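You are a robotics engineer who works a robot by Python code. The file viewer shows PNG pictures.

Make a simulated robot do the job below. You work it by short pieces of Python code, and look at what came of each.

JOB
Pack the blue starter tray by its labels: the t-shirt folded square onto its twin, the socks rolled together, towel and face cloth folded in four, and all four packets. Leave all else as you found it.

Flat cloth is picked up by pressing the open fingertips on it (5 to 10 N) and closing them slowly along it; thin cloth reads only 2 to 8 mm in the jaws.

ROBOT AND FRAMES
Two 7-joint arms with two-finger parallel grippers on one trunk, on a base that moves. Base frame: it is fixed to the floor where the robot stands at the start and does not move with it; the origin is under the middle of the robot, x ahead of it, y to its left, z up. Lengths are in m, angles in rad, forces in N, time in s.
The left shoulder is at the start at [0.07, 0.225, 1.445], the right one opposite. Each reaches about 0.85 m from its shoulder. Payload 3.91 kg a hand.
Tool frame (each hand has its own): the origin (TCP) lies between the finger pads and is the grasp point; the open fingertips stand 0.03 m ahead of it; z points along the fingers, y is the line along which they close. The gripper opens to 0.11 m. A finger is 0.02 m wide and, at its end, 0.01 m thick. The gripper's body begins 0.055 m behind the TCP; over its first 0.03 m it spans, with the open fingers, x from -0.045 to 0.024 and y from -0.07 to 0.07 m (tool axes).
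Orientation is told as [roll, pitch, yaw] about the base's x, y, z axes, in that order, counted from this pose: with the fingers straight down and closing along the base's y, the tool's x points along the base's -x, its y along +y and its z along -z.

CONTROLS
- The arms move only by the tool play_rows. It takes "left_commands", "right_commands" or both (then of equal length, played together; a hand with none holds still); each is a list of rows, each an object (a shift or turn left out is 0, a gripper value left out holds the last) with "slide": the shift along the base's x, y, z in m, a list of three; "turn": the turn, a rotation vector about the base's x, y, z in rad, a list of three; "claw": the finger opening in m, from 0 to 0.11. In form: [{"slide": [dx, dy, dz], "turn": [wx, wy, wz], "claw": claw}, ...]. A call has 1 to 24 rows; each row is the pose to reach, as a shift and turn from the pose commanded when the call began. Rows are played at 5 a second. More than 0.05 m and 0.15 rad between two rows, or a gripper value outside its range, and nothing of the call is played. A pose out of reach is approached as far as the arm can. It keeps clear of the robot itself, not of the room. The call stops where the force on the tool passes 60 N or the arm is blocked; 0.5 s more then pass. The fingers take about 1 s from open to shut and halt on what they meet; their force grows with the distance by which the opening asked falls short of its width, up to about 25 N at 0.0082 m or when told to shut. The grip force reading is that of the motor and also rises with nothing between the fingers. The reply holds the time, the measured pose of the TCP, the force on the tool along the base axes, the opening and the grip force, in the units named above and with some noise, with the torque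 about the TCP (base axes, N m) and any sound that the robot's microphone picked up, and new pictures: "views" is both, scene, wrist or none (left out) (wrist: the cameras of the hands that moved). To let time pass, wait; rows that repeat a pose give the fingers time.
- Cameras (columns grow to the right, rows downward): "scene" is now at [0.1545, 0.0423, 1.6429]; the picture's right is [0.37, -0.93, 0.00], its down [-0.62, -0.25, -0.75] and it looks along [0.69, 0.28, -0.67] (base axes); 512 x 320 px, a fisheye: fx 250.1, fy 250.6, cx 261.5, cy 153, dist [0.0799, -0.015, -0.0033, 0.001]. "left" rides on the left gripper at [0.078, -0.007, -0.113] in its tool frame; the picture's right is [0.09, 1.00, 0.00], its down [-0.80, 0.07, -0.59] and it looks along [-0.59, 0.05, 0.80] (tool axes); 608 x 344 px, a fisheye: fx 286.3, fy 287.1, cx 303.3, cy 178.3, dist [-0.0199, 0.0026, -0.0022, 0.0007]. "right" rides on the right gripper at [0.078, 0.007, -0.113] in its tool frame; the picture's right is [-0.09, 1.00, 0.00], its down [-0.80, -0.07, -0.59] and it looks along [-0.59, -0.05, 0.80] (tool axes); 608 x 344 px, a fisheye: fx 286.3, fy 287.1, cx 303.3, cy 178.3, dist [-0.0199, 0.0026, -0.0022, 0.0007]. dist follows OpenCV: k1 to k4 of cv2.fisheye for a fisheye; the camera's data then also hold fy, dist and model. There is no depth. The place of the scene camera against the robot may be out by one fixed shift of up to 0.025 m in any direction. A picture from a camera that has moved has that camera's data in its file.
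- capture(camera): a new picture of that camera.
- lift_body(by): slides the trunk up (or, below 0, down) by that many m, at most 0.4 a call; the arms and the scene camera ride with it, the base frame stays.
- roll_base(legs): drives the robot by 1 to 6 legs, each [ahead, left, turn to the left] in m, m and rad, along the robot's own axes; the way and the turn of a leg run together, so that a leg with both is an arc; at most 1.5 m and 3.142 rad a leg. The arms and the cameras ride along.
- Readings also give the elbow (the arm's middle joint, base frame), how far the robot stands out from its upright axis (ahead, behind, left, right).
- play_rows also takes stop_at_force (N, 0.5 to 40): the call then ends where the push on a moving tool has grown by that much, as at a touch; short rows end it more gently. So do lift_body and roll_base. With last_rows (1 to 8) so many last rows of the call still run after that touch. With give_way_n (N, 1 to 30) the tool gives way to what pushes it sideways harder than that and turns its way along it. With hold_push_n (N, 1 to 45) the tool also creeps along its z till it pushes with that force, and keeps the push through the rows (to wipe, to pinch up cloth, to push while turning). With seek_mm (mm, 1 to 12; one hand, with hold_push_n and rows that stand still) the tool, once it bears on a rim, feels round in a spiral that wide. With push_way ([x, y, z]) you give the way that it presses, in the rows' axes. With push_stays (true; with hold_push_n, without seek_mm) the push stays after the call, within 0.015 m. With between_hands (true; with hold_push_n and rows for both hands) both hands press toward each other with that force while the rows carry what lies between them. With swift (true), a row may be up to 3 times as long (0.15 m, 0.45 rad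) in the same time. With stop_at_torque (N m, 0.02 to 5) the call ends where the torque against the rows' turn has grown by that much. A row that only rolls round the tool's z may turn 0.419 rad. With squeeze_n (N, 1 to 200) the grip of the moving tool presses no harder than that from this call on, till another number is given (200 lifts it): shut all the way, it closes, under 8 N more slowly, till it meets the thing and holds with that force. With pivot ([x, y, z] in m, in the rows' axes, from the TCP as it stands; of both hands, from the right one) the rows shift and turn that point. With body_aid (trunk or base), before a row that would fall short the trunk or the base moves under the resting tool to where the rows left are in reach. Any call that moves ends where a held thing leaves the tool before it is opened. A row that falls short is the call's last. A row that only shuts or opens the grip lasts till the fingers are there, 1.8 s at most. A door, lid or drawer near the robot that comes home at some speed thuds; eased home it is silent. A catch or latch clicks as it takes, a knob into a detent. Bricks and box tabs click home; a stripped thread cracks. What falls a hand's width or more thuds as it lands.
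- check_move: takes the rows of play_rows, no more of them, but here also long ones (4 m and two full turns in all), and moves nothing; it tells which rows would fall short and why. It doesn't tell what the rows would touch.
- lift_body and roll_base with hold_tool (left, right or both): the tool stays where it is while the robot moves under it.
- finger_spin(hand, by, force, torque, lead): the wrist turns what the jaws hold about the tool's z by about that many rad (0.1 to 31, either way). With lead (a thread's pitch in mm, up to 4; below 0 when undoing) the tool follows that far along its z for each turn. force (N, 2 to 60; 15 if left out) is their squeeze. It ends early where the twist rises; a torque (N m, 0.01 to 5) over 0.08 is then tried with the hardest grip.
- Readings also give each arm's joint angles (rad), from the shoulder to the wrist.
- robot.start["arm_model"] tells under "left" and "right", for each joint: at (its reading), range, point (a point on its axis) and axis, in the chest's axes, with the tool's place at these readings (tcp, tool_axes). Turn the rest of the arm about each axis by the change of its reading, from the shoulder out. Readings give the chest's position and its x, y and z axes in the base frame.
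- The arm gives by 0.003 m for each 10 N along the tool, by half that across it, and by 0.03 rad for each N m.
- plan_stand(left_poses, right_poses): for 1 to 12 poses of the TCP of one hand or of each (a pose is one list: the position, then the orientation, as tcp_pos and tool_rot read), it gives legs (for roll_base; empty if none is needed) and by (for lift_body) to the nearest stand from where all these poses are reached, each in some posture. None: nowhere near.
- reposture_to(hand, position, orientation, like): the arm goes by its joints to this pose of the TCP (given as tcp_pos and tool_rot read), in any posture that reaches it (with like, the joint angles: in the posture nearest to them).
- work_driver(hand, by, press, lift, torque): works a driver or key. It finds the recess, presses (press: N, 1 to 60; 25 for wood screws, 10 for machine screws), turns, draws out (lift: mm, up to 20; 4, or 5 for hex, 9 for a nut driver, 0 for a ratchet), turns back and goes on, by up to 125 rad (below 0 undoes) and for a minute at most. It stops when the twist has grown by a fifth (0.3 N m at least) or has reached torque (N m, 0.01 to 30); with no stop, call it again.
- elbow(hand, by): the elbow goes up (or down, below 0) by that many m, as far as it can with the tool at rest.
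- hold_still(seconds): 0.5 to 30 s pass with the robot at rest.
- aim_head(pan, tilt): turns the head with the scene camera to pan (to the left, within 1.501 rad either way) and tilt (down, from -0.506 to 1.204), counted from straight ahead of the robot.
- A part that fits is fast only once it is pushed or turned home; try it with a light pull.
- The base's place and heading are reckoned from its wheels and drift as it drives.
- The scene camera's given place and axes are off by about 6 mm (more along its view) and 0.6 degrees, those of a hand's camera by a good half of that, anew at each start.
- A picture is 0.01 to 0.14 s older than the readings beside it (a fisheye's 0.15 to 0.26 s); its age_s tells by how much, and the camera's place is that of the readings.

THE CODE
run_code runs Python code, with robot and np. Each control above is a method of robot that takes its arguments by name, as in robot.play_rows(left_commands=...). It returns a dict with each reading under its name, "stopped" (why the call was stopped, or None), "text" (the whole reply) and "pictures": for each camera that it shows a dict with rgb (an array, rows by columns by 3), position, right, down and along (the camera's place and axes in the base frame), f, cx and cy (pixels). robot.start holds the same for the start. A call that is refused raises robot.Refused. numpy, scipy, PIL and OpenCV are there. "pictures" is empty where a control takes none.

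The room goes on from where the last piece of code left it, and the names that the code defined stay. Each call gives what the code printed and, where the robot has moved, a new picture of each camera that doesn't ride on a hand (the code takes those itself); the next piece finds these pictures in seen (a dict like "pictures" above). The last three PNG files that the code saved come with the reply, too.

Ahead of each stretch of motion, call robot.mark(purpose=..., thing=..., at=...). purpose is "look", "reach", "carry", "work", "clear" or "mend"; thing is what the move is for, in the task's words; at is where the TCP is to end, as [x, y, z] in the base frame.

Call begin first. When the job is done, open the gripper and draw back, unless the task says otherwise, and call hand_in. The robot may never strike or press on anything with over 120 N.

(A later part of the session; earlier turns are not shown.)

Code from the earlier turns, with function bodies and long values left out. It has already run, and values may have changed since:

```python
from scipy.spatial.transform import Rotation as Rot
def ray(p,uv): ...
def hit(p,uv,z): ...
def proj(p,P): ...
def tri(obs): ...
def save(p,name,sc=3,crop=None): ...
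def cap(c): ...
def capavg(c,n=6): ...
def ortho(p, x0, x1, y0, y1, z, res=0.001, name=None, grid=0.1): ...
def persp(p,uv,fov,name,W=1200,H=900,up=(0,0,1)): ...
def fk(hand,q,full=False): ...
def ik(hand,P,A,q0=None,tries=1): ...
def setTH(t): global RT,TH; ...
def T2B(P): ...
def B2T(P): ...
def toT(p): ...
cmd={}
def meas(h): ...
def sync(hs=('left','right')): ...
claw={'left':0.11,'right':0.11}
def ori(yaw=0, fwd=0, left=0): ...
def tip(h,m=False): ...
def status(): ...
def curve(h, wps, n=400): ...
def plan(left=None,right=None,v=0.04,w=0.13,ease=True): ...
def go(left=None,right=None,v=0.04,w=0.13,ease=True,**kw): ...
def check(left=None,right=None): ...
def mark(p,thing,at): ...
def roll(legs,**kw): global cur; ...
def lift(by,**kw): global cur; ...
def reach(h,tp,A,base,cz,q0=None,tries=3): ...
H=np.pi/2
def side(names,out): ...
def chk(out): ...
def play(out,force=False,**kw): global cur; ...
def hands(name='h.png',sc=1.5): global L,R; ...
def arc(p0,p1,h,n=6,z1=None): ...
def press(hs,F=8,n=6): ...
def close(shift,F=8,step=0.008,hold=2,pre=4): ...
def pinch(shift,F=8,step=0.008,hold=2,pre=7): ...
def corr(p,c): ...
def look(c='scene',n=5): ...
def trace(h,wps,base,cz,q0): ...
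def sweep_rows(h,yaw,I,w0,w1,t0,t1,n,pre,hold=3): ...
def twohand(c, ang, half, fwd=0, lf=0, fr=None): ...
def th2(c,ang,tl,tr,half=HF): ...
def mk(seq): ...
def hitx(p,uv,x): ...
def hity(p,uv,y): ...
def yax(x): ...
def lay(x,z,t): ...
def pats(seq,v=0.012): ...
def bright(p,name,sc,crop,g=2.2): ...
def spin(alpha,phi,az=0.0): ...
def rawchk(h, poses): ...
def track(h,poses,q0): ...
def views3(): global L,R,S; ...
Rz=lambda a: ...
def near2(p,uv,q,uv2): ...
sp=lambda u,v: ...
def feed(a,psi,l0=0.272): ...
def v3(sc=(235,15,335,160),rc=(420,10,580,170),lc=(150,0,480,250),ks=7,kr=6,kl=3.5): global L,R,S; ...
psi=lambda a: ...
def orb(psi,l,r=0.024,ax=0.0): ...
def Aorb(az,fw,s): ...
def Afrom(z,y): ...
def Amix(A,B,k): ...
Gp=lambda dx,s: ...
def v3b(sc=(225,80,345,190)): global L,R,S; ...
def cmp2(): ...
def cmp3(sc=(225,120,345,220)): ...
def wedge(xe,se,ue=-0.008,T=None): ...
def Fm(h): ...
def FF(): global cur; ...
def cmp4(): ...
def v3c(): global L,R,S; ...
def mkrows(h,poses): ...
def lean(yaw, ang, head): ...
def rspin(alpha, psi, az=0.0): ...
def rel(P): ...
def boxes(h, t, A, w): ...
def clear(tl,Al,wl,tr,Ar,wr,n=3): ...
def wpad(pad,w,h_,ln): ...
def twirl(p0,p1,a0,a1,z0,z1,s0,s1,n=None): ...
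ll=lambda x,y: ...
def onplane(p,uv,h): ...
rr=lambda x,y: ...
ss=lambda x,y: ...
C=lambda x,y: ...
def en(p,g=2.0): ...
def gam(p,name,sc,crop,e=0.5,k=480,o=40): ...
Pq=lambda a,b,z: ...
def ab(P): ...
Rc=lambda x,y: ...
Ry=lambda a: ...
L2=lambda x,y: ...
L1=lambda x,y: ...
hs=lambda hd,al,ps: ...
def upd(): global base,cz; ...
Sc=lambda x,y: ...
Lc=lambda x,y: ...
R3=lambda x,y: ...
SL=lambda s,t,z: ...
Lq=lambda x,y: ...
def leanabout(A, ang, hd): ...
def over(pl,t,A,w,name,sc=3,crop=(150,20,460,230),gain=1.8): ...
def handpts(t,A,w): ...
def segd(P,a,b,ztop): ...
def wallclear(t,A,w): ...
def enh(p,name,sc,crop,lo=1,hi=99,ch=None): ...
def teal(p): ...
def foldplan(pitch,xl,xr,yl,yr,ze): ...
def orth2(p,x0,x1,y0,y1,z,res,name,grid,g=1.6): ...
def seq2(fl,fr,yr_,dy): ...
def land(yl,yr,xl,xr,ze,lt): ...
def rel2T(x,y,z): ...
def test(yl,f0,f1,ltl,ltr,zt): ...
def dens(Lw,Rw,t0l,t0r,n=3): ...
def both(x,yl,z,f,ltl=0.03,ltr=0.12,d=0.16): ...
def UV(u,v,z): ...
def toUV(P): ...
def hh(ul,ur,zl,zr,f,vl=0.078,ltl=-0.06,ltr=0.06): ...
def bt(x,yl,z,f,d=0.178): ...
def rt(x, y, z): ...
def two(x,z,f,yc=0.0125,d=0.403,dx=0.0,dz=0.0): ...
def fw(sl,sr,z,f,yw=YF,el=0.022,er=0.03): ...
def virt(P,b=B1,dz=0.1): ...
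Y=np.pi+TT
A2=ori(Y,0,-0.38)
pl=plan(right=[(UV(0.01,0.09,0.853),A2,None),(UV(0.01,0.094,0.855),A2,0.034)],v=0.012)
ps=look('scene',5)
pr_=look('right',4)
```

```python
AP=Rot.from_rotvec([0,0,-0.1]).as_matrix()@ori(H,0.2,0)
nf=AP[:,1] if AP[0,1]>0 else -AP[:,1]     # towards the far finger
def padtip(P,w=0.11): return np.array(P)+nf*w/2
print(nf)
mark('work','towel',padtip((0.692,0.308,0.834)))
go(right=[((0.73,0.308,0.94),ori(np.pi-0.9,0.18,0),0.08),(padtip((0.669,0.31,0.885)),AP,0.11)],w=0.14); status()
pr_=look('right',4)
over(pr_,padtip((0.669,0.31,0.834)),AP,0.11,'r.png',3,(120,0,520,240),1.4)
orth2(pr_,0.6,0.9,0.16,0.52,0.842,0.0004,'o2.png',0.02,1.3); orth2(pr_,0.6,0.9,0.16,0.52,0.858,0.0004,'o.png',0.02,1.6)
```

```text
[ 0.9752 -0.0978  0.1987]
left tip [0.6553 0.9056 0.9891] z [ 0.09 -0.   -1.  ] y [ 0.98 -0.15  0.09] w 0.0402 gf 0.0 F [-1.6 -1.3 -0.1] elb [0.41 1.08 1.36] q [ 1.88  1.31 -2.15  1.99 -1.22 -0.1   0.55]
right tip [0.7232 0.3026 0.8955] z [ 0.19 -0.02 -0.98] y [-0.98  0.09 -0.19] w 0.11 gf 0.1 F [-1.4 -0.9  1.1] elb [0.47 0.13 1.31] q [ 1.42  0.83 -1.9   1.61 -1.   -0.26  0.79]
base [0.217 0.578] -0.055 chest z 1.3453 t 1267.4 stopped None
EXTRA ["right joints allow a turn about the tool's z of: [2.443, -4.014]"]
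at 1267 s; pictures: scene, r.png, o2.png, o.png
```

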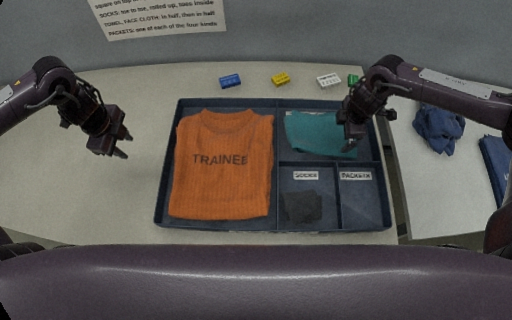

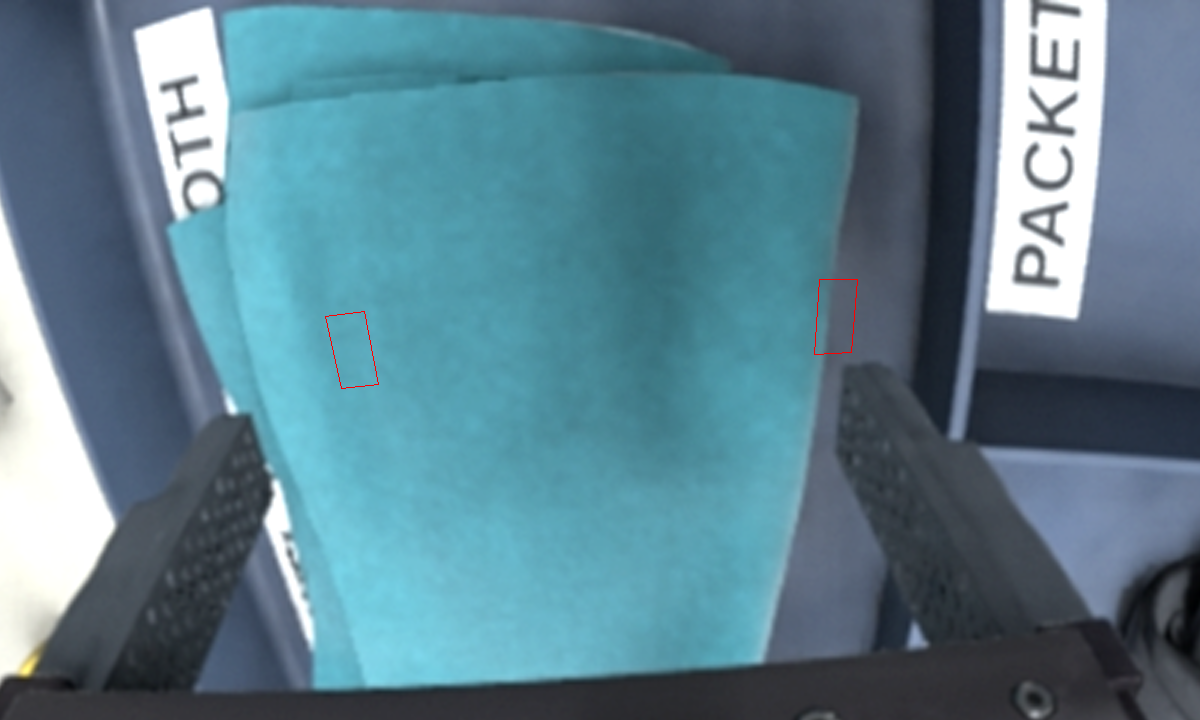

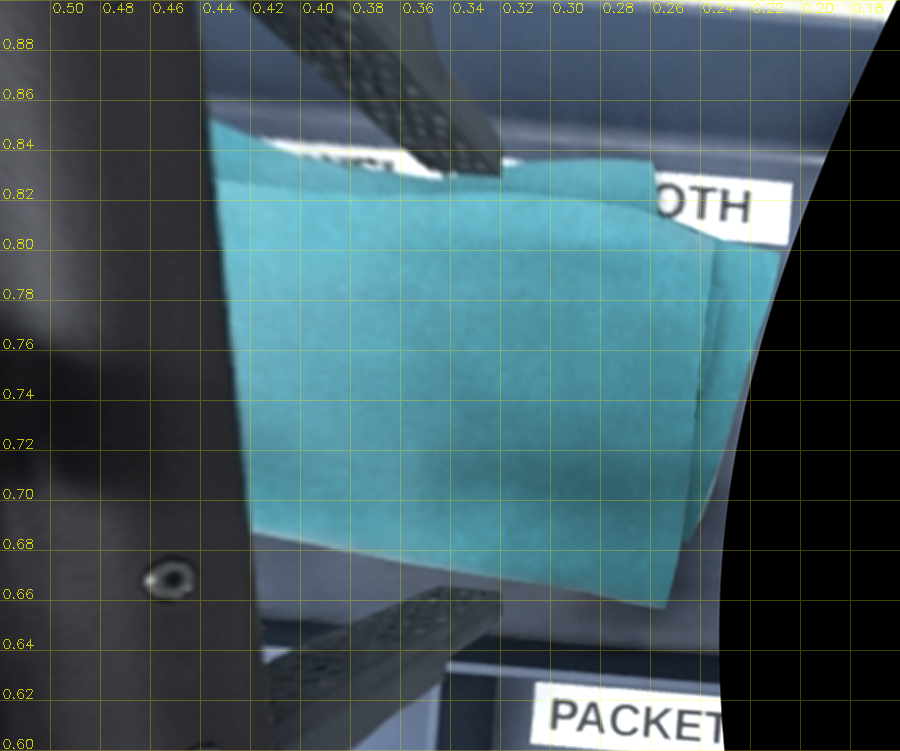

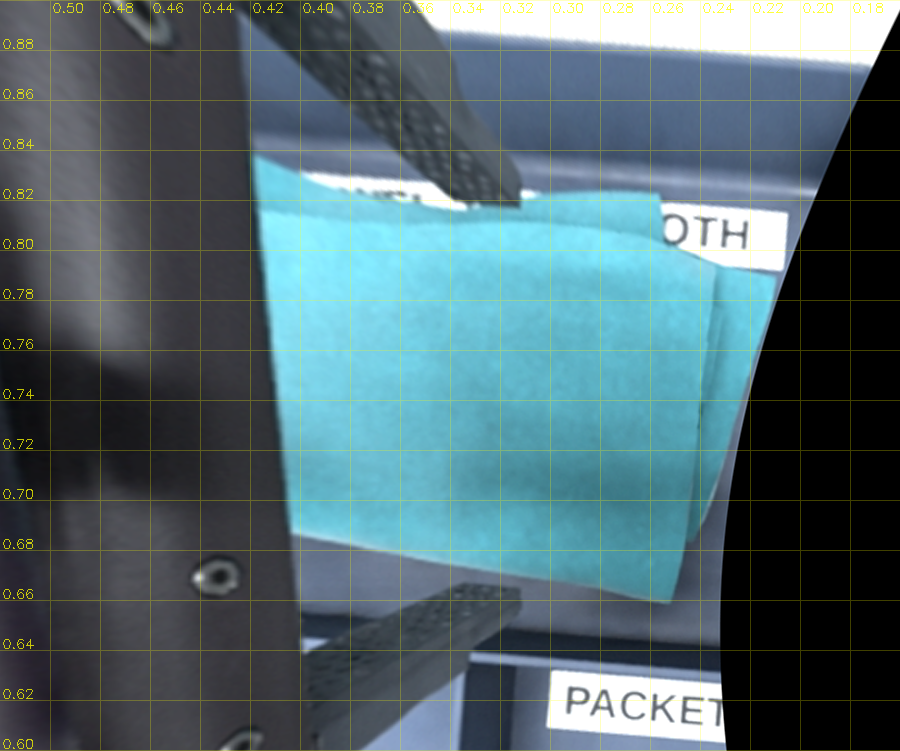

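```python
ok=go(right=[(padtip((0.663,0.31,0.855)),AP,None),(padtip((0.666,0.31,0.838)),AP,None),(padtip((0.676,0.311,0.835)),AP,None),(padtip((0.692,0.314,0.836)),AP,None)],v=0.012,stop_at_force=8); print(ok); status()
pr_=look('right',4); ps=look('scene',4)
enh(pr_,'r.png',2,None); orth2(pr_,0.6,0.9,0.16,0.52,0.838,0.0004,'o2.png',0.02,1.3); orth2(ps,0.6,0.9,0.16,0.52,0.835,0.0004,'o.png',0.02,1.8)
```

```text
True
left tip [0.6553 0.9058 0.989 ] z [ 0.09 -0.   -1.  ] y [ 0.98 -0.15  0.09] w 0.0402 gf 0.1 F [-1.6 -1.3 -0.1] elb [0.41 1.08 1.36] q [ 1.89  1.31 -2.15  1.99 -1.22 -0.1   0.55]
right tip [0.7457 0.3075 0.846 ] z [ 0.19 -0.02 -0.98] y [-0.98  0.1  -0.19] w 0.11 gf 0.3 F [-1.9 -0.6  0.7] elb [0.5  0.15 1.28] q [ 1.34  0.7  -1.93  1.41 -0.89 -0.23  0.72]
base [0.217 0.578] -0.055 chest z 1.3451 t 1271.4 stopped None
EXTRA ["right joints allow a turn about the tool's z of: [5.411, -4.014]"]
at 1271 s; pictures: scene, r.png, o2.png, o.png
```

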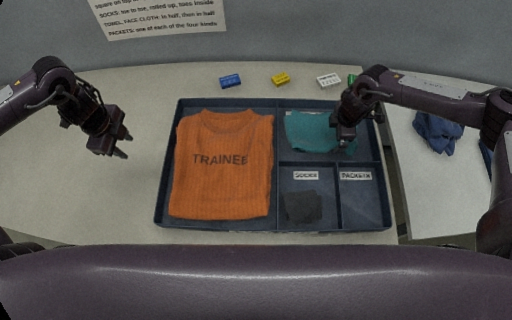

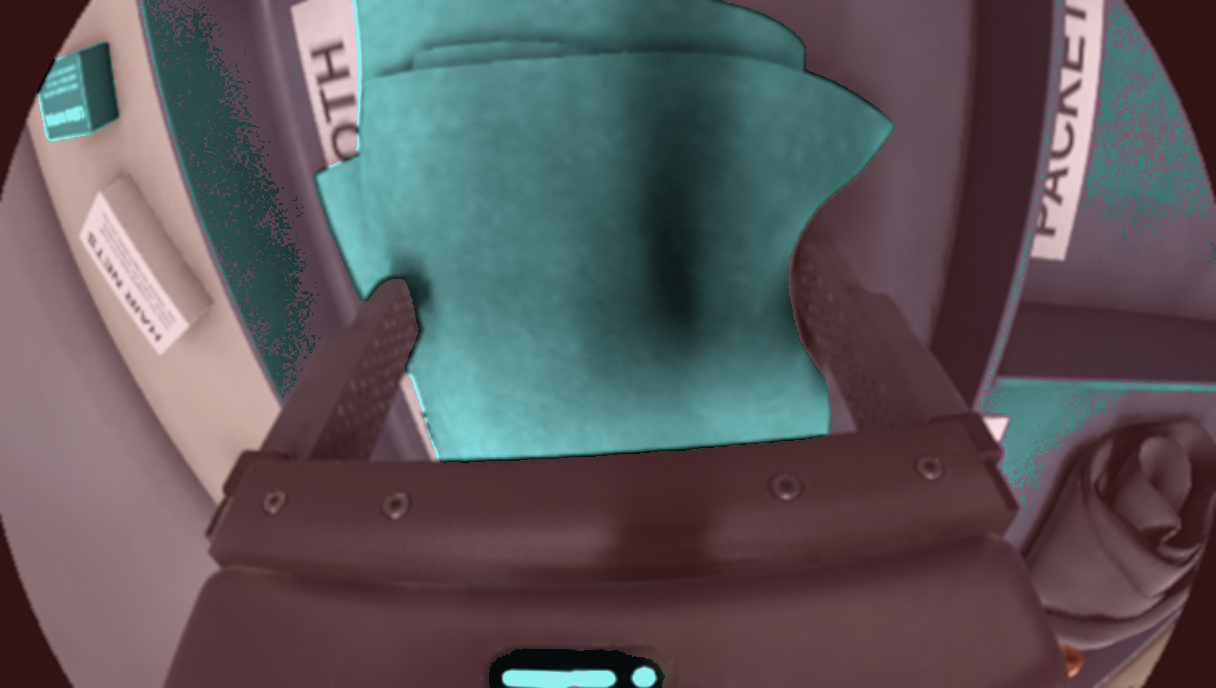

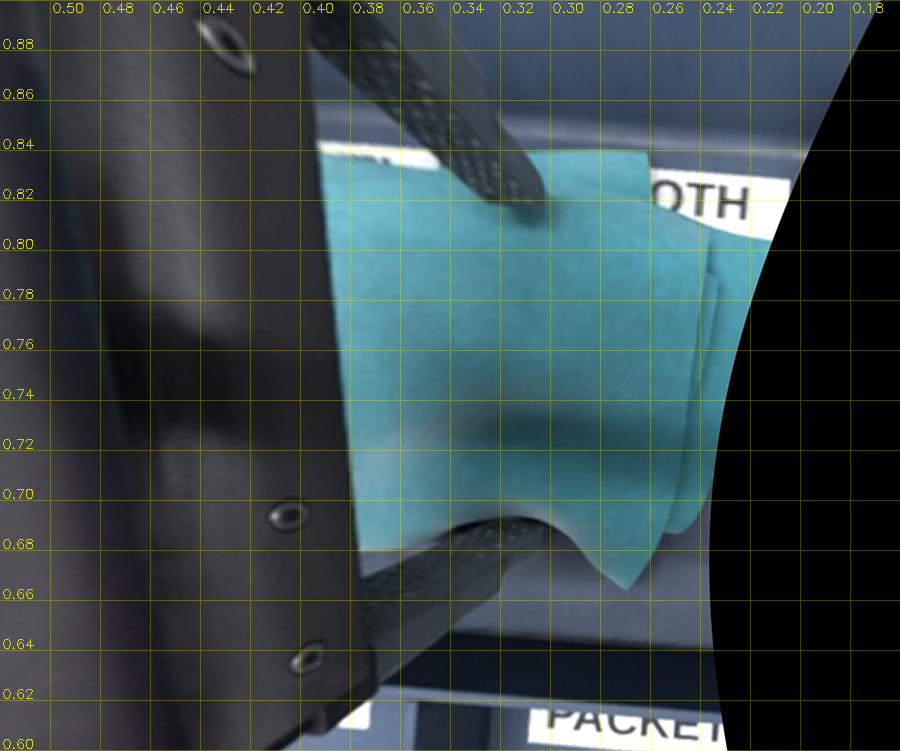

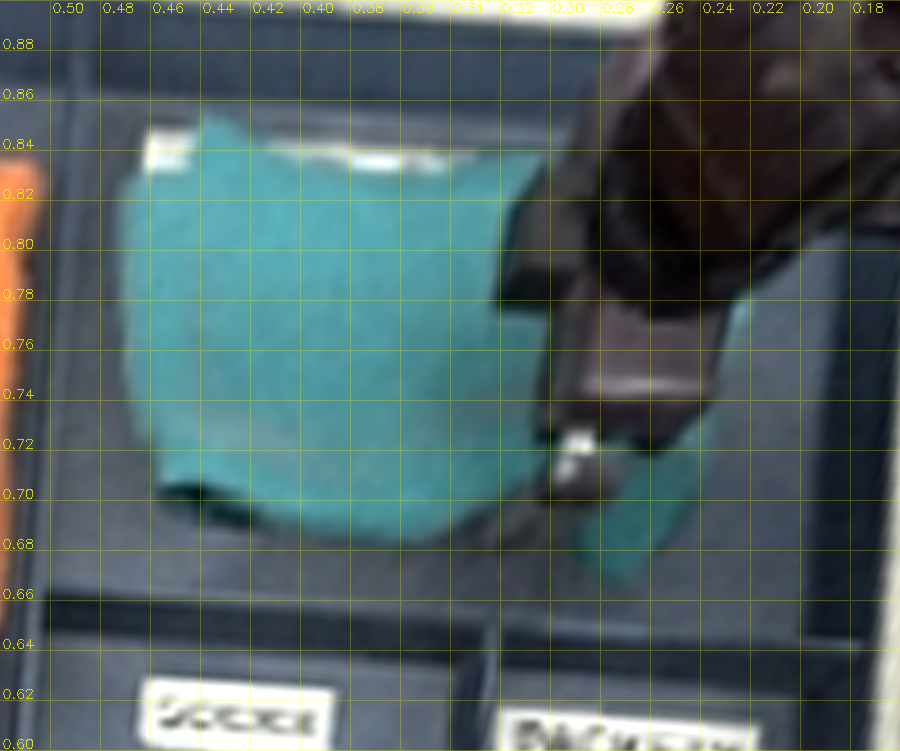

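```python
AQ=Rot.from_rotvec([0,0,-0.1]).as_matrix()@ori(H,0.03,0)
mark('work','towel',(0.785,0.222,0.83))
go(right=[(padtip((0.675,0.312,0.845)),AP,None),(padtip((0.675,0.308,0.88)),AP,0.1),((0.76,0.26,0.9),ori(H-0.1,0.1,0),0.05),((0.783,0.223,0.875),AQ,0.004)],v=0.03); status()
pr_=look('right',4)
over(pr_,(0.783,0.223,0.828),AQ,0.004,'r.png',3,(120,0,520,240),1.4)
ps=look('scene',4); orth2(ps,0.6,0.9,0.16,0.52,0.835,0.0004,'o.png',0.02,1.8)
orth2(pr_,0.66,0.9,0.14,0.36,0.828,0.0003,'o2.png',0.02,1.3)
```

```text
left tip [0.6552 0.9057 0.9891] z [ 0.09 -0.   -1.  ] y [ 0.98 -0.15  0.09] w 0.0402 gf 0.1 F [-0.1  0.3 -0.8] elb [0.41 1.08 1.36] q [ 1.88  1.31 -2.15  1.99 -1.22 -0.1   0.55]
right tip [0.7839 0.2217 0.8749] z [ 0.03 -0.01 -1.  ] y [-0.99  0.1  -0.03] w 0.0051 gf 0.0 F [-2.9 -0.4  0.2] elb [0.52 0.18 1.3 ] q [ 1.4   0.61 -1.95  0.98 -1.07  0.12  0.47]
base [0.217 0.578] -0.055 chest z 1.3458 t 1273.3 stopped None
EXTRA ["right joints allow a turn about the tool's z of: [2.967, -3.84]"]
at 1273 s; pictures: scene, r.png, o.png, o2.png
```

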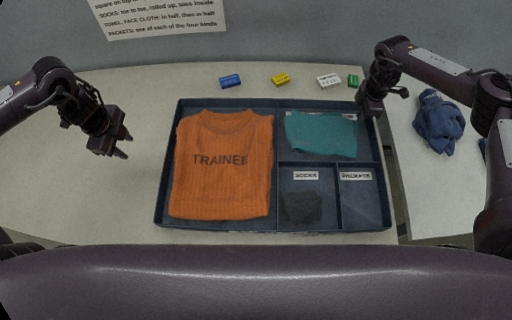

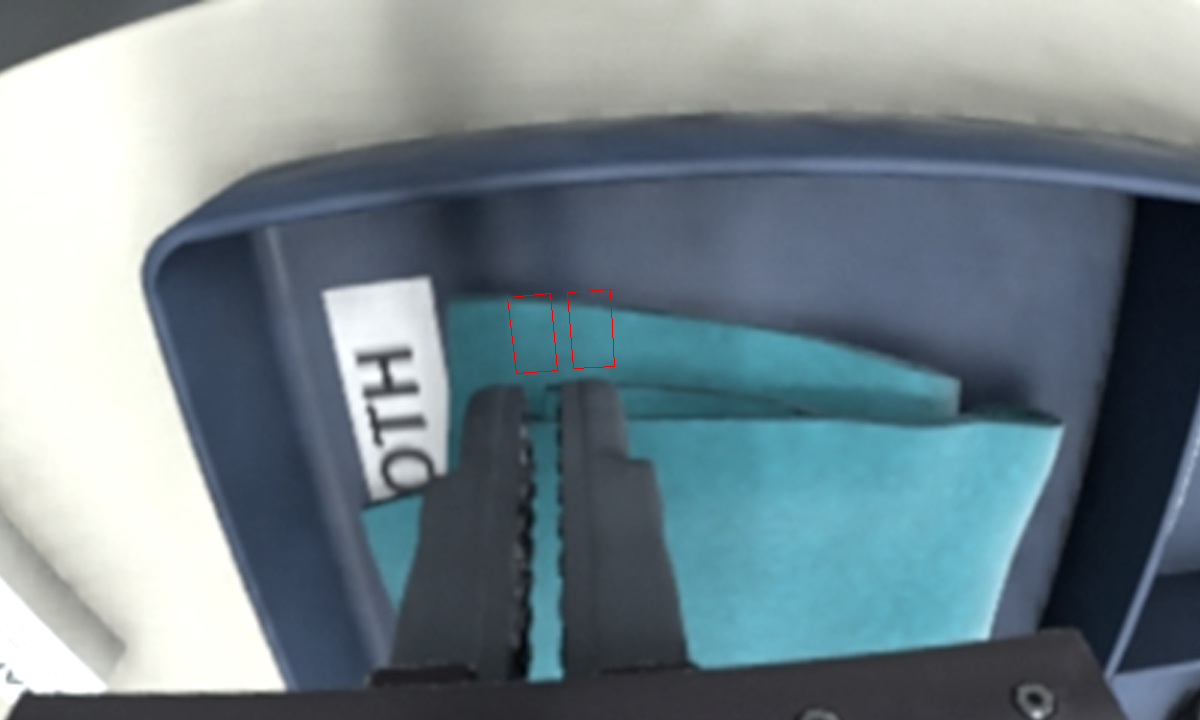

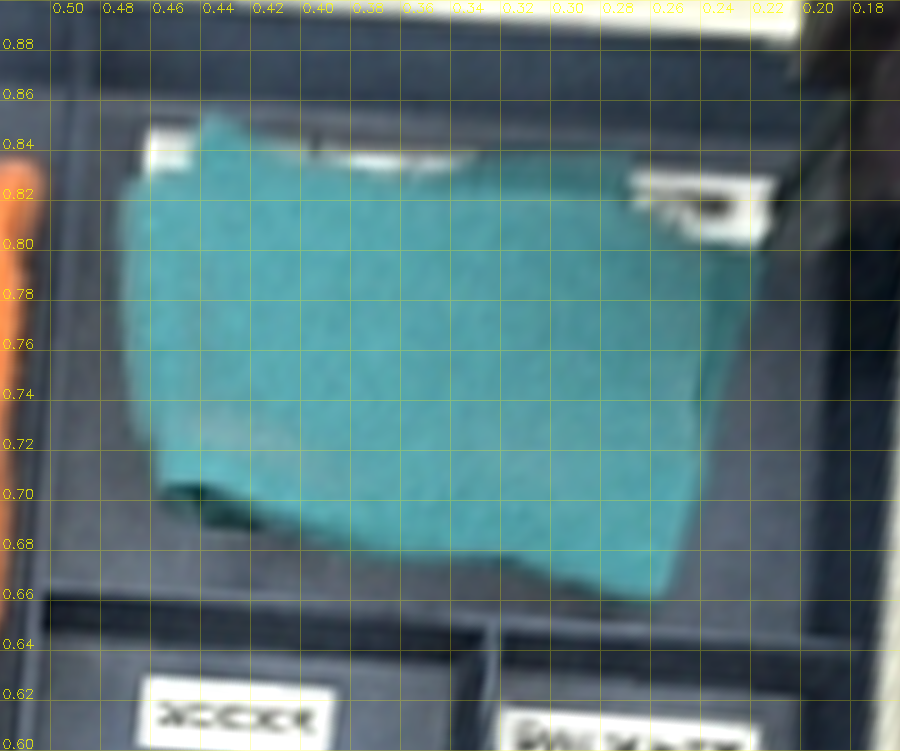

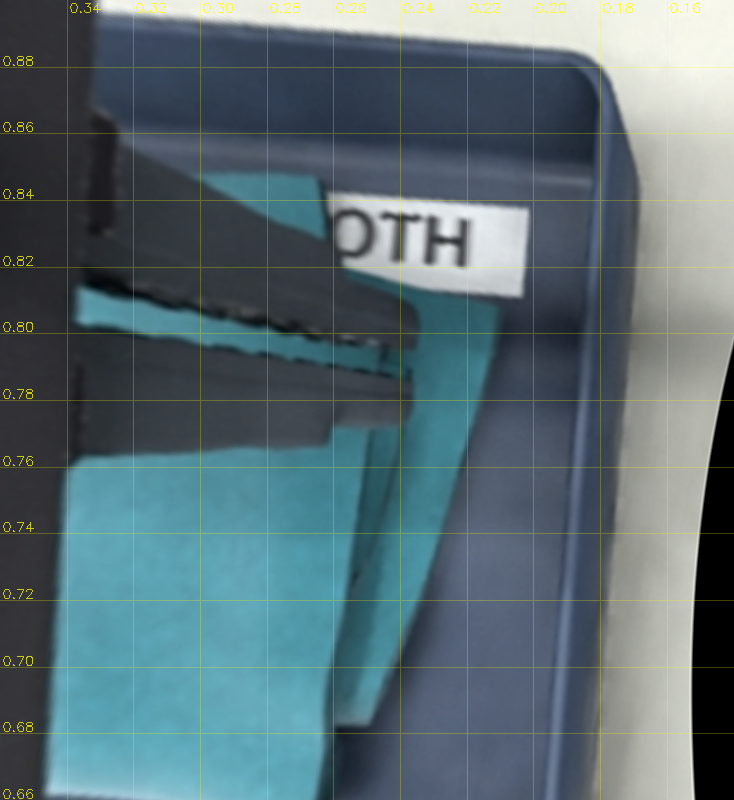

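```python
go(right=[((0.785,0.2225,0.833),AQ,None)],v=0.02)
P0,A0=cmd['right']
rows=[(P0,A0,claw['right'])]*6+[(P0+np.array([0.028,0.008,0])*s,A0,claw['right']) for s in np.linspace(0.1,1,10)]
play({'right':rows},force=True,hold_push_n=4,push_way=[0,0,-1]); sync(); status()
pr_=look('right',4); ps=look('scene',4)
enh(pr_,'r.png',3,(120,0,520,240)); orth2(ps,0.6,0.9,0.16,0.52,0.835,0.0004,'o.png',0.02,1.8); orth2(pr_,0.66,0.9,0.14,0.36,0.828,0.0003,'o2.png',0.02,1.3)
```

```text
left tip [0.6554 0.9062 0.9888] z [ 0.09 -0.   -1.  ] y [ 0.98 -0.15  0.09] w 0.0402 gf 0.2 F [-0.2  0.5 -0.4] elb [0.41 1.08 1.36] q [ 1.88  1.31 -2.15  1.99 -1.22 -0.1   0.55]
right tip [0.8155 0.2296 0.829 ] z [ 0.02 -0.01 -1.  ] y [-1.    0.1  -0.02] w 0.0039 gf 0.1 F [-3.4 -0.7  5.6] elb [0.54 0.25 1.25] q [ 1.27  0.32 -2.03  0.48 -1.02  0.31  0.36]
base [0.217 0.578] -0.055 chest z 1.3458 t 1279.0 stopped None
EXTRA ["right joints allow a turn about the tool's z of: [3.316, -3.84]"]
at 1279 s; pictures: scene, r.png, o.png, o2.png
```

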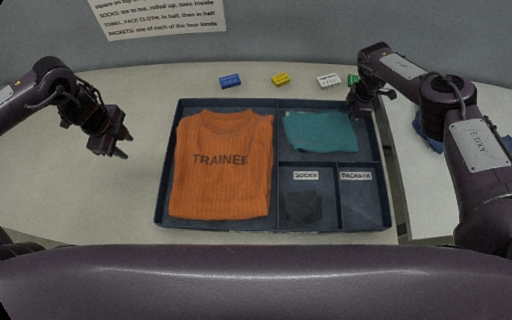

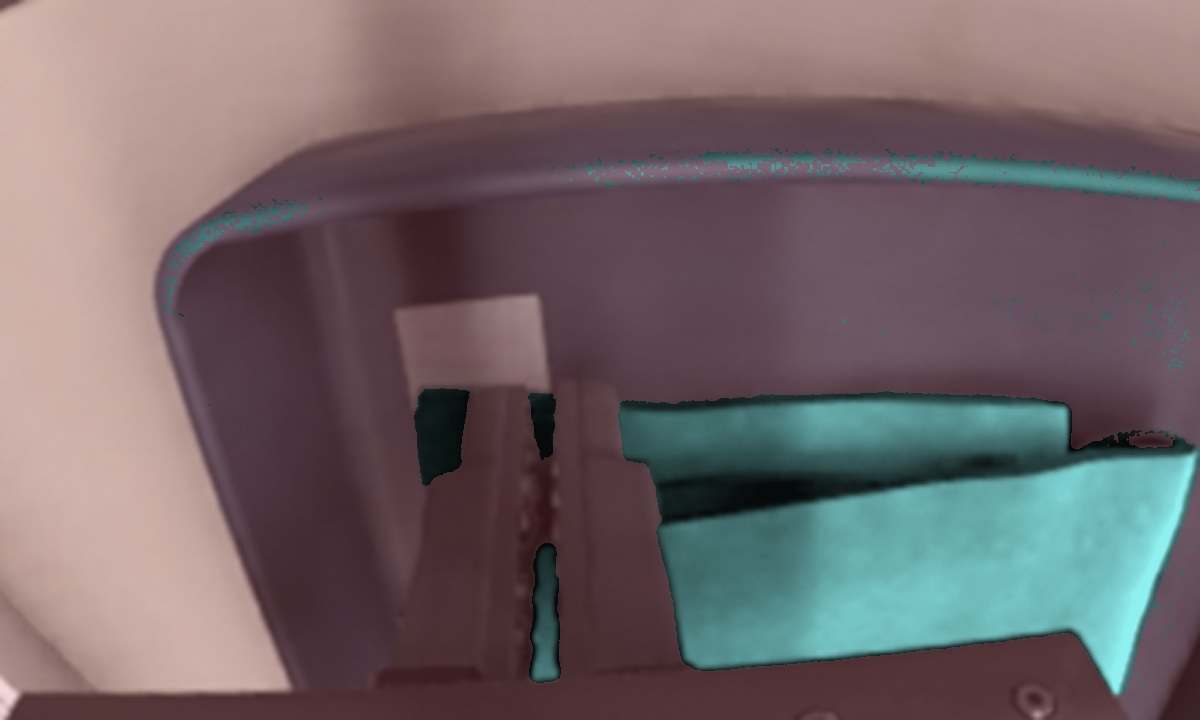

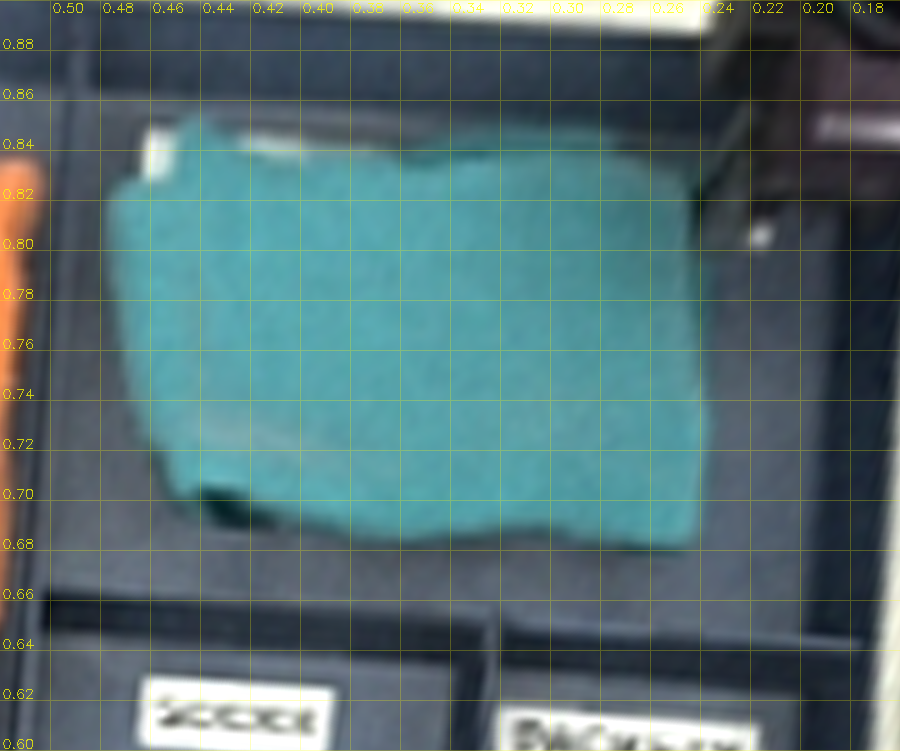

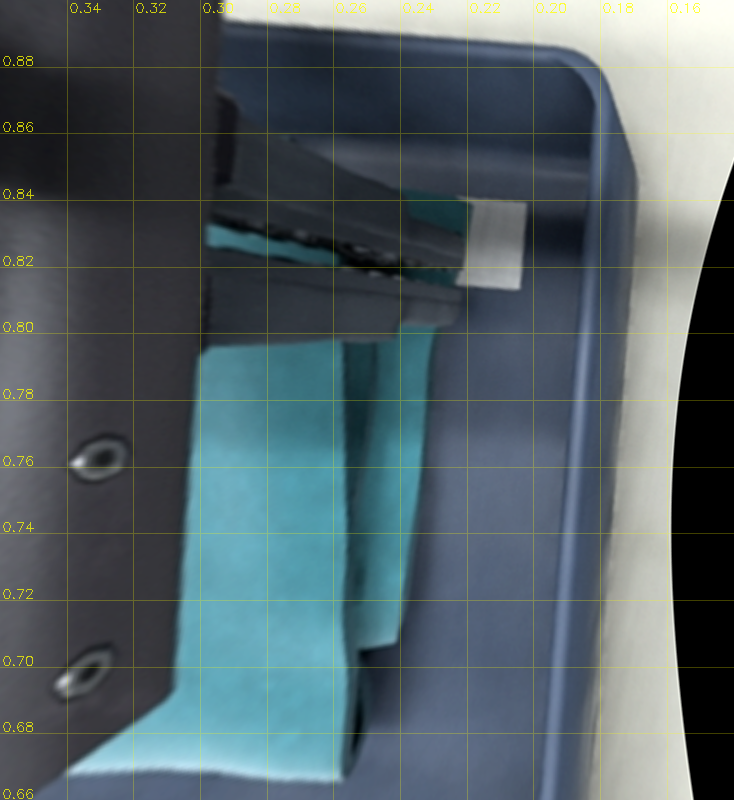

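```python
mark('clear','towel',(0.76,0.29,0.97))
go(right=[((0.812,0.23,0.87),None,None),((0.80,0.26,0.93),ori(H+0.3,0.05,0),0.03),((0.78,0.29,0.975),ori(H+0.9,0.15,0),0.05)],v=0.03); status()
pr_=look('right',4); ps=look('scene',4)
enh(pr_,'r.png',3,(120,0,520,240)); orth2(ps,0.6,0.9,0.16,0.52,0.835,0.0004,'o.png',0.02,1.8); orth2(pr_,0.6,0.9,0.16,0.52,0.832,0.0004,'o2.png',0.02,1.3)
```

```text
left tip [0.6554 0.9057 0.989 ] z [ 0.09 -0.   -1.  ] y [ 0.98 -0.15  0.09] w 0.0402 gf 0.2 F [-2.2  1.7 -0.6] elb [0.41 1.08 1.36] q [ 1.9   1.31 -2.17  1.99 -1.22 -0.1   0.56]
right tip [0.7782 0.2904 0.9736] z [ 0.15  0.01 -0.99] y [-0.62 -0.78 -0.1 ] w 0.0507 gf 0.0 F [-1.5 -1.9 -0.2] elb [0.5  0.15 1.37] q [ 1.7   0.72 -2.04  1.46 -1.08  0.05 -0.21]
base [0.217 0.578] -0.055 chest z 1.3444 t 1281.9 stopped None
EXTRA ["right joints allow a turn about the tool's z of: [3.316, -2.967]"]
at 1282 s; pictures: scene, r.png, o.png, o2.png
```

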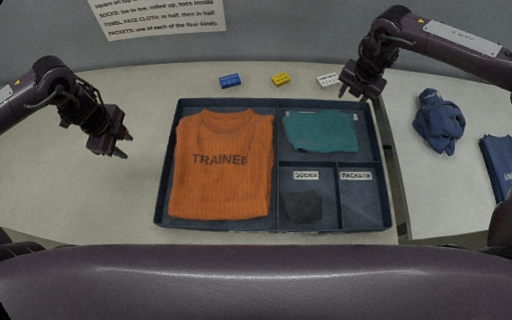

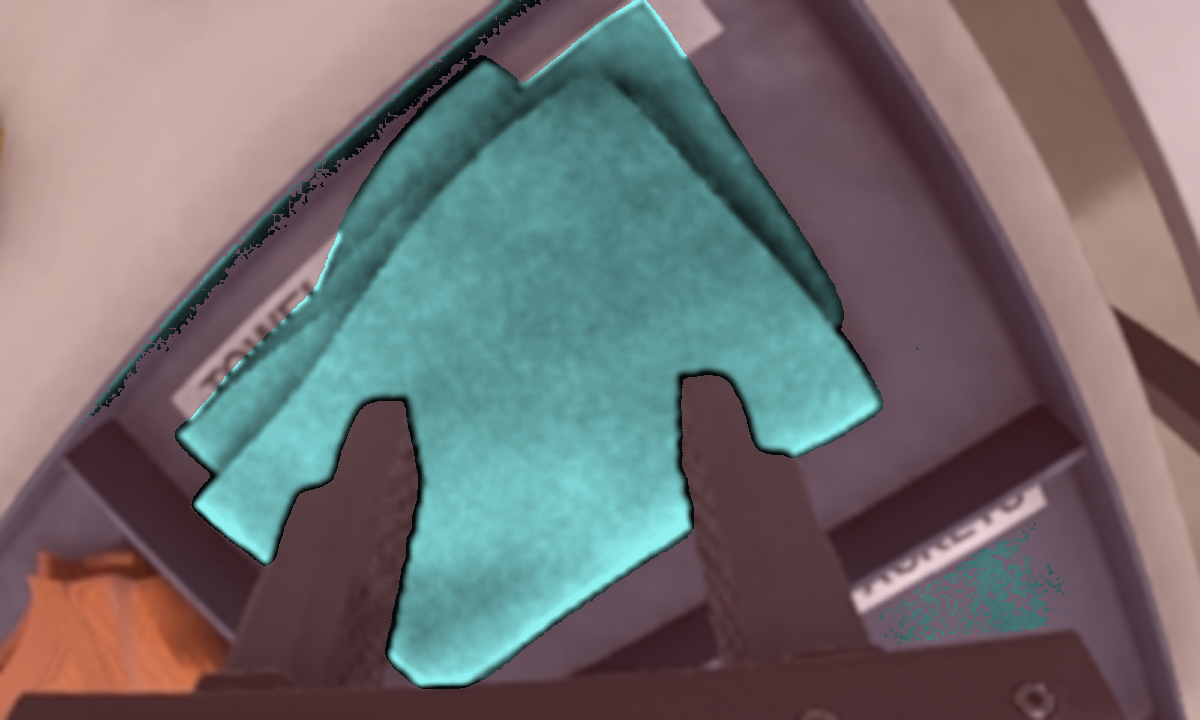

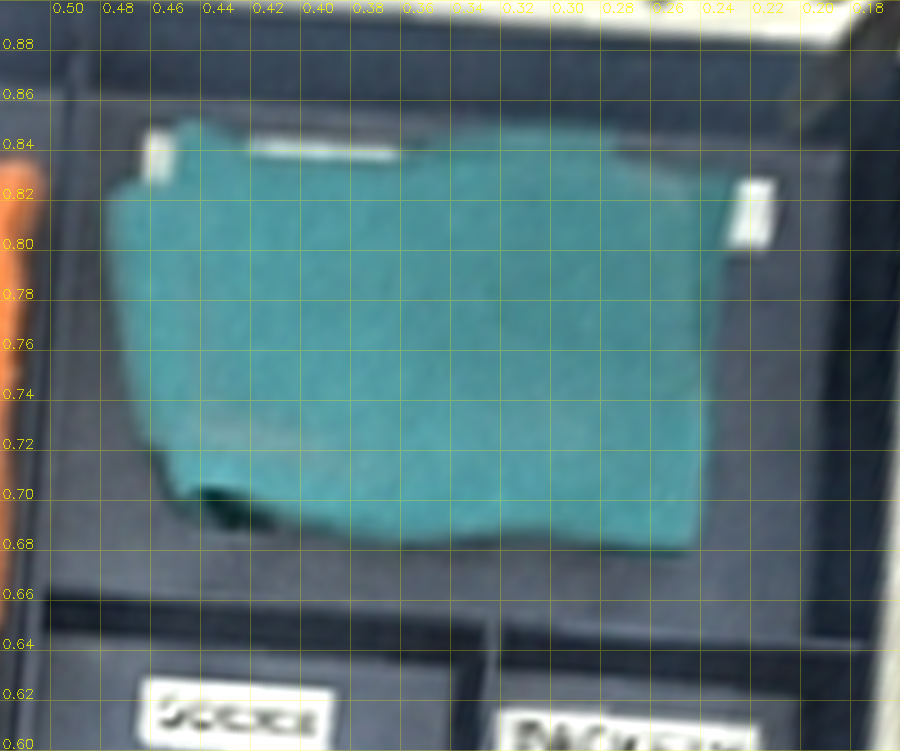

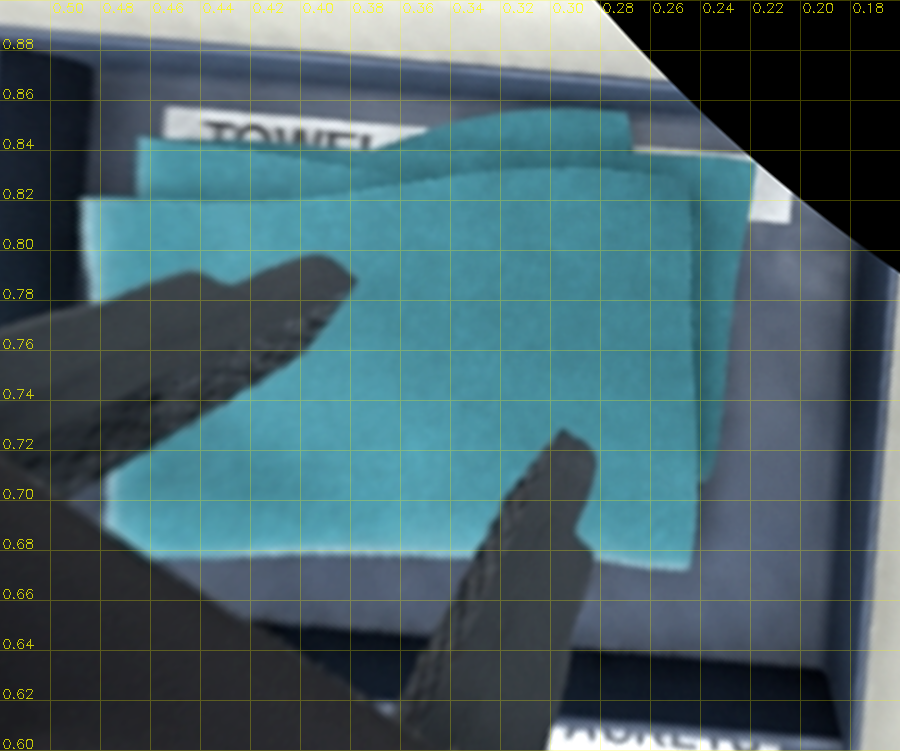

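```python
upd()
RZ=lambda a: Rot.from_rotvec([0,0,a]).as_matrix()
ALp=RZ(-0.07)@ori(3*H,0.12,-0.18); ARp=RZ(-0.07)@ori(H,0.03,0.08)
nfr=-ARp[:,1]; print(nfr)
tLp=np.array([0.836,0.42,0.832]); tRp=np.array([0.8525,0.298,0.829])+nfr*0.02
print(clear(tLp,ALp,0.004,tRp,ARp,0.04))
for dxb,dyb in ((0,0),(0.09,-0.005)):
    o=np.array([dxb,dyb,0])
    pl=plan(left=[(np.array([0.75,0.65,0.98])-o,ori(3*H,0.1,-0.1),None),(tLp+[0,0,0.06]-o,ALp,None),(tLp-o,ALp,None)],right=[(np.array([0.82,0.29,0.96])-o,ARp,None),(tRp+[0,0,0.06]-o,ARp,None),(tRp-o,ARp,None)]); print(chk(pl))
orth2(ps,0.25,0.6,0.1,0.9,0.82,0.001,'o.png',0.05,1.5)
```

```text
[ 0.997  -0.0711  0.03  ]
[(0.054, 'Lbody', 'Rbody'), (0.069, 'Lbody', 'Rwrist'), (0.071, 'Lwrist', 'Rbody')]
left hand would fall short: row 15, 16, 17, 18 (row 15: the arm would meet the robot's body; short by 0.028 m and 0.017 rad; no clear posture reaches the last pose from here; it does with the base 0.1 m ahead and 0.0 to the left; with body_aid the robot looks for a place from which the rows are in reach)
right hand would fall short: row 17, 18 (row 17: joint 3 at its end (1 is at the shoulder); short by 0.02 m and 0.0 rad; another posture of the arm reaches the last pose; with body_aid the robot looks for a place from which the rows are in reach)
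every row is in reach
at 1282 s; pictures: scene, o.png
```

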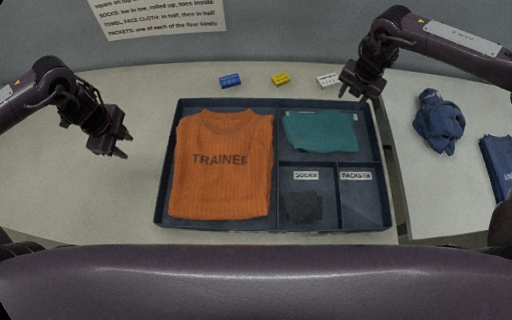

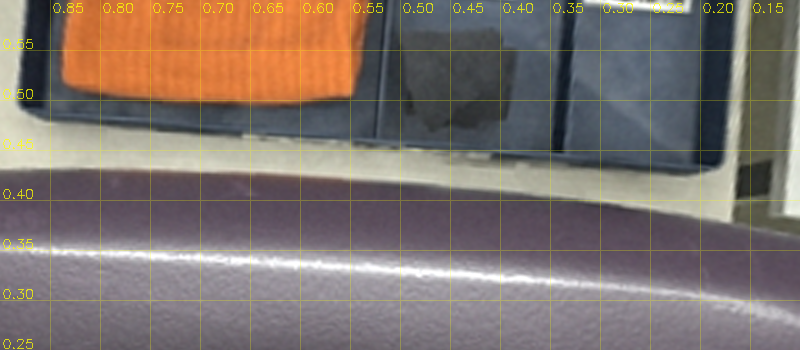

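```python
mark('work','towel',tRp)
roll([[0.09,0,0]]); upd()
pl=plan(left=[((0.79,0.65,0.98),ori(3*H-0.1,0.1,-0.1),0.02),(tLp+[0,0.01,0.11],ALp,0.004),(tLp+[0,0,0.06],ALp,0.004)],right=[((0.868,0.288,0.96),ori(H+0.4,0.08,0.04),0.045),(tRp+[0,0,0.1],ARp,0.04),(tRp+[0,0,0.06],ARp,0.04)],v=0.04)
play(pl); status()
pr_=look('right',4); pl_=look('left',4)
over(pr_,tRp,ARp,0.04,'r.png',4,(180,20,440,230),1.6); over(pl_,tLp,ALp,0.004,'l.png',4,(180,20,440,230),1.6)
orth2(pr_,0.74,0.94,0.18,0.38,0.828,0.00025,'o2.png',0.01,1.6)
```

```text
left tip [0.8366 0.4193 0.8927] z [ 0.11 -0.19 -0.98] y [ 0.99 -0.06  0.12] w 0.0043 gf 0.1 F [-2.7  1.5  0. ] elb [0.68 0.71 1.29] q [ 1.41 -0.16 -1.97  0.95 -0.96  0.04  1.15]
right tip [0.8718 0.2968 0.8898] z [ 0.04  0.08 -1.  ] y [-1.    0.07 -0.03] w 0.0417 gf 0.1 F [-0.6 -0.5 -0.1] elb [0.61 0.18 1.3 ] q [ 1.41  0.59 -1.86  1.12 -1.1   0.09  0.57]
base [0.309 0.568] -0.059 chest z 1.3441 t 1288.2 stopped None
EXTRA ["left joints allow a turn about the tool's z of: [4.712, -2.967]", "right joints allow a turn about the tool's z of: [2.618, -3.84]"]
at 1288 s; pictures: scene, r.png, l.png, o2.png
```

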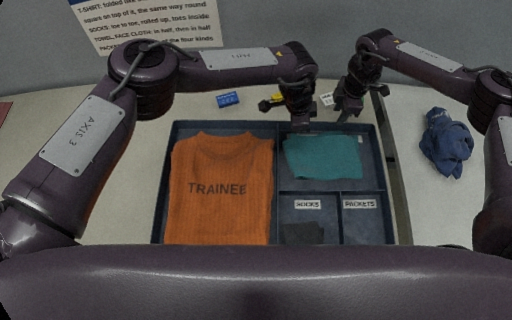

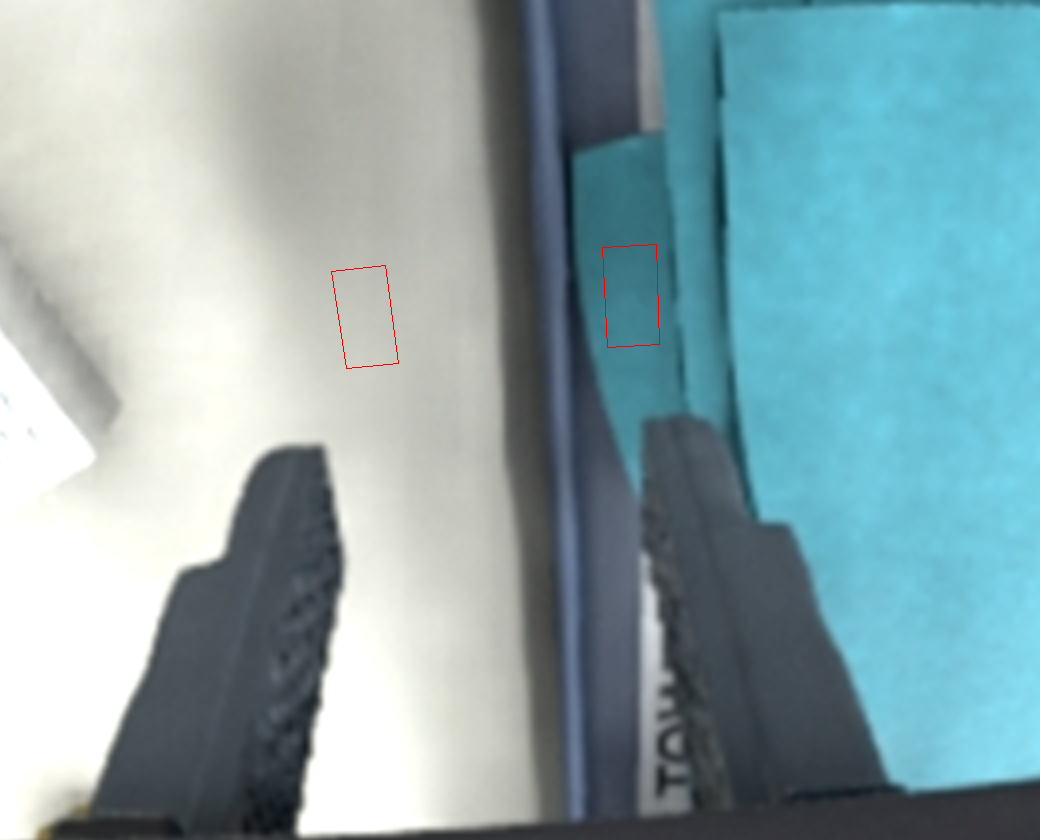

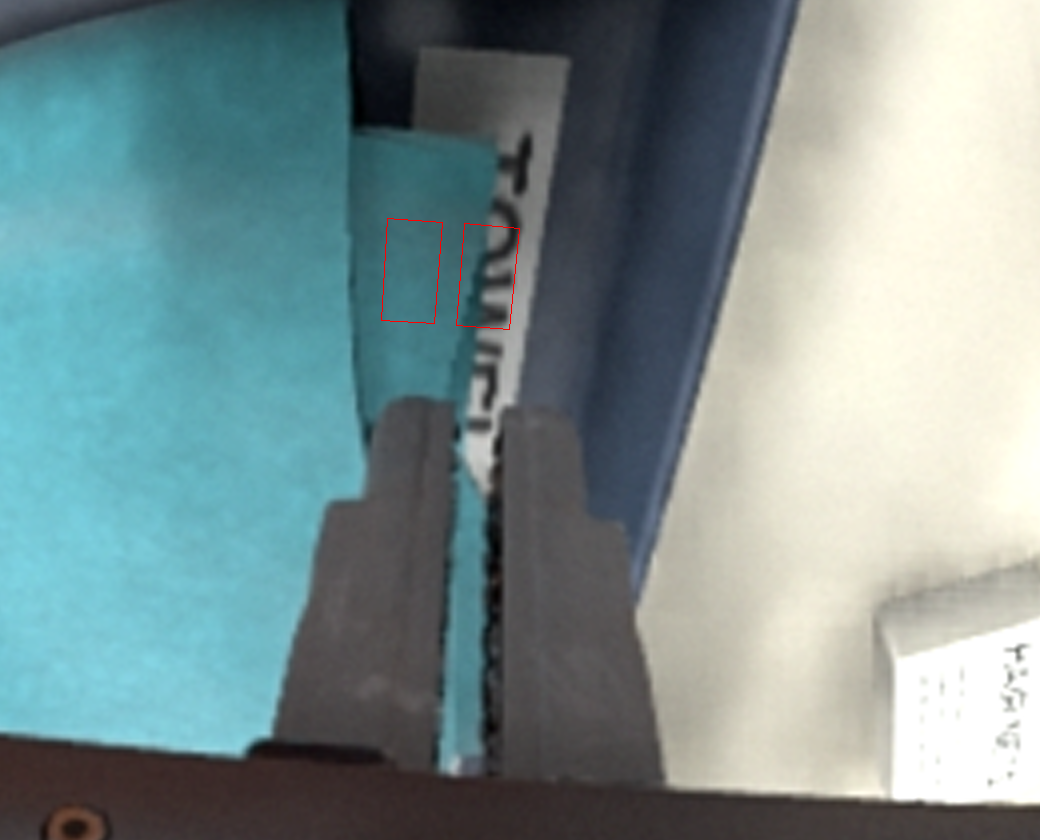

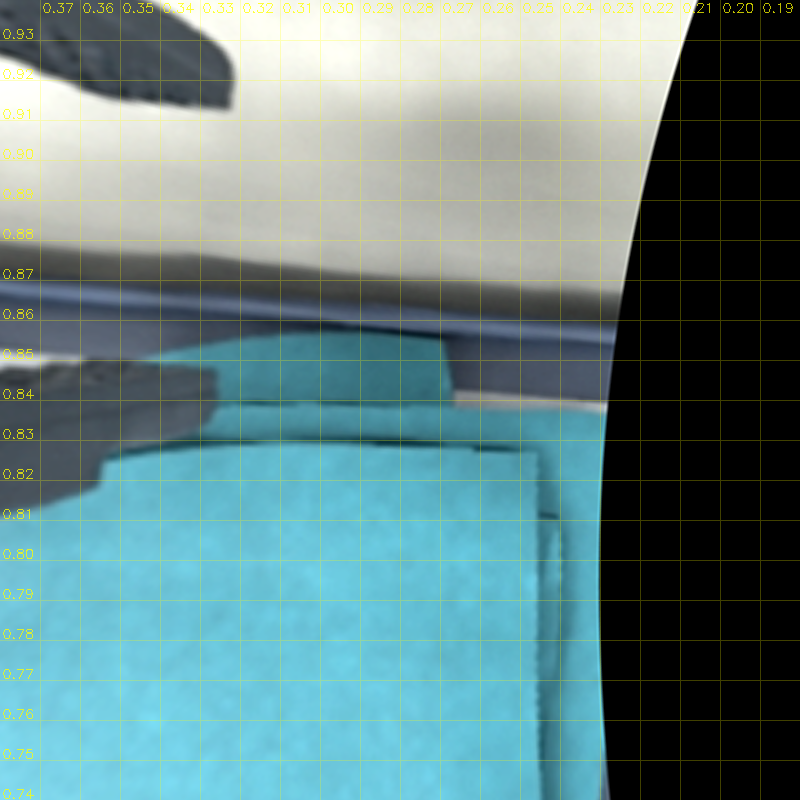

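```python
go(left=[(tLp+[0,0,0.004],None,None)],right=[(tRp+[0.0005,-0.003,0.004],None,None)],v=0.02)
PL,AL_=cmd['left']; PR,AR_=cmd['right']
ss=[0]*6+list(np.linspace(0.1,1,10))
play({'left':[(PL,AL_,claw['left']) for s in ss],'right':[(PR+np.array([-0.003,-0.027,0])*s,AR_,claw['right']) for s in ss]},force=True,hold_push_n=4,push_way=[0,0,-1]); sync(); status()
pr_=look('right',4); pl_=look('left',4); ps=look('scene',4)
bright(pr_,'r.png',3,(150,0,500,230),1.6); bright(pl_,'l.png',3,(150,0,500,230),1.6); orth2(ps,0.6,0.9,0.16,0.52,0.835,0.0004,'o.png',0.02,1.8)
```

```text
left tip [0.8367 0.4191 0.8359] z [ 0.11 -0.19 -0.98] y [ 0.99 -0.06  0.12] w 0.0043 gf 0.0 F [-1.   1.5  2.7] elb [0.66 0.69 1.26] q [ 1.29 -0.24 -2.07  0.75 -0.86  0.08  1.1 ]
right tip [0.8693 0.2681 0.8296] z [ 0.03  0.08 -1.  ] y [-1.    0.07 -0.03] w 0.0417 gf 0.0 F [-1.3  4.4  6.7] elb [0.61 0.19 1.27] q [ 1.31  0.54 -1.93  0.94 -0.97  0.16  0.49]
base [0.309 0.568] -0.059 chest z 1.3444 t 1293.0 stopped None
EXTRA ["left joints allow a turn about the tool's z of: [4.538, -3.142]", "right joints allow a turn about the tool's z of: [6.283, -3.84]"]
at 1293 s; pictures: scene, r.png, l.png, o.png
```

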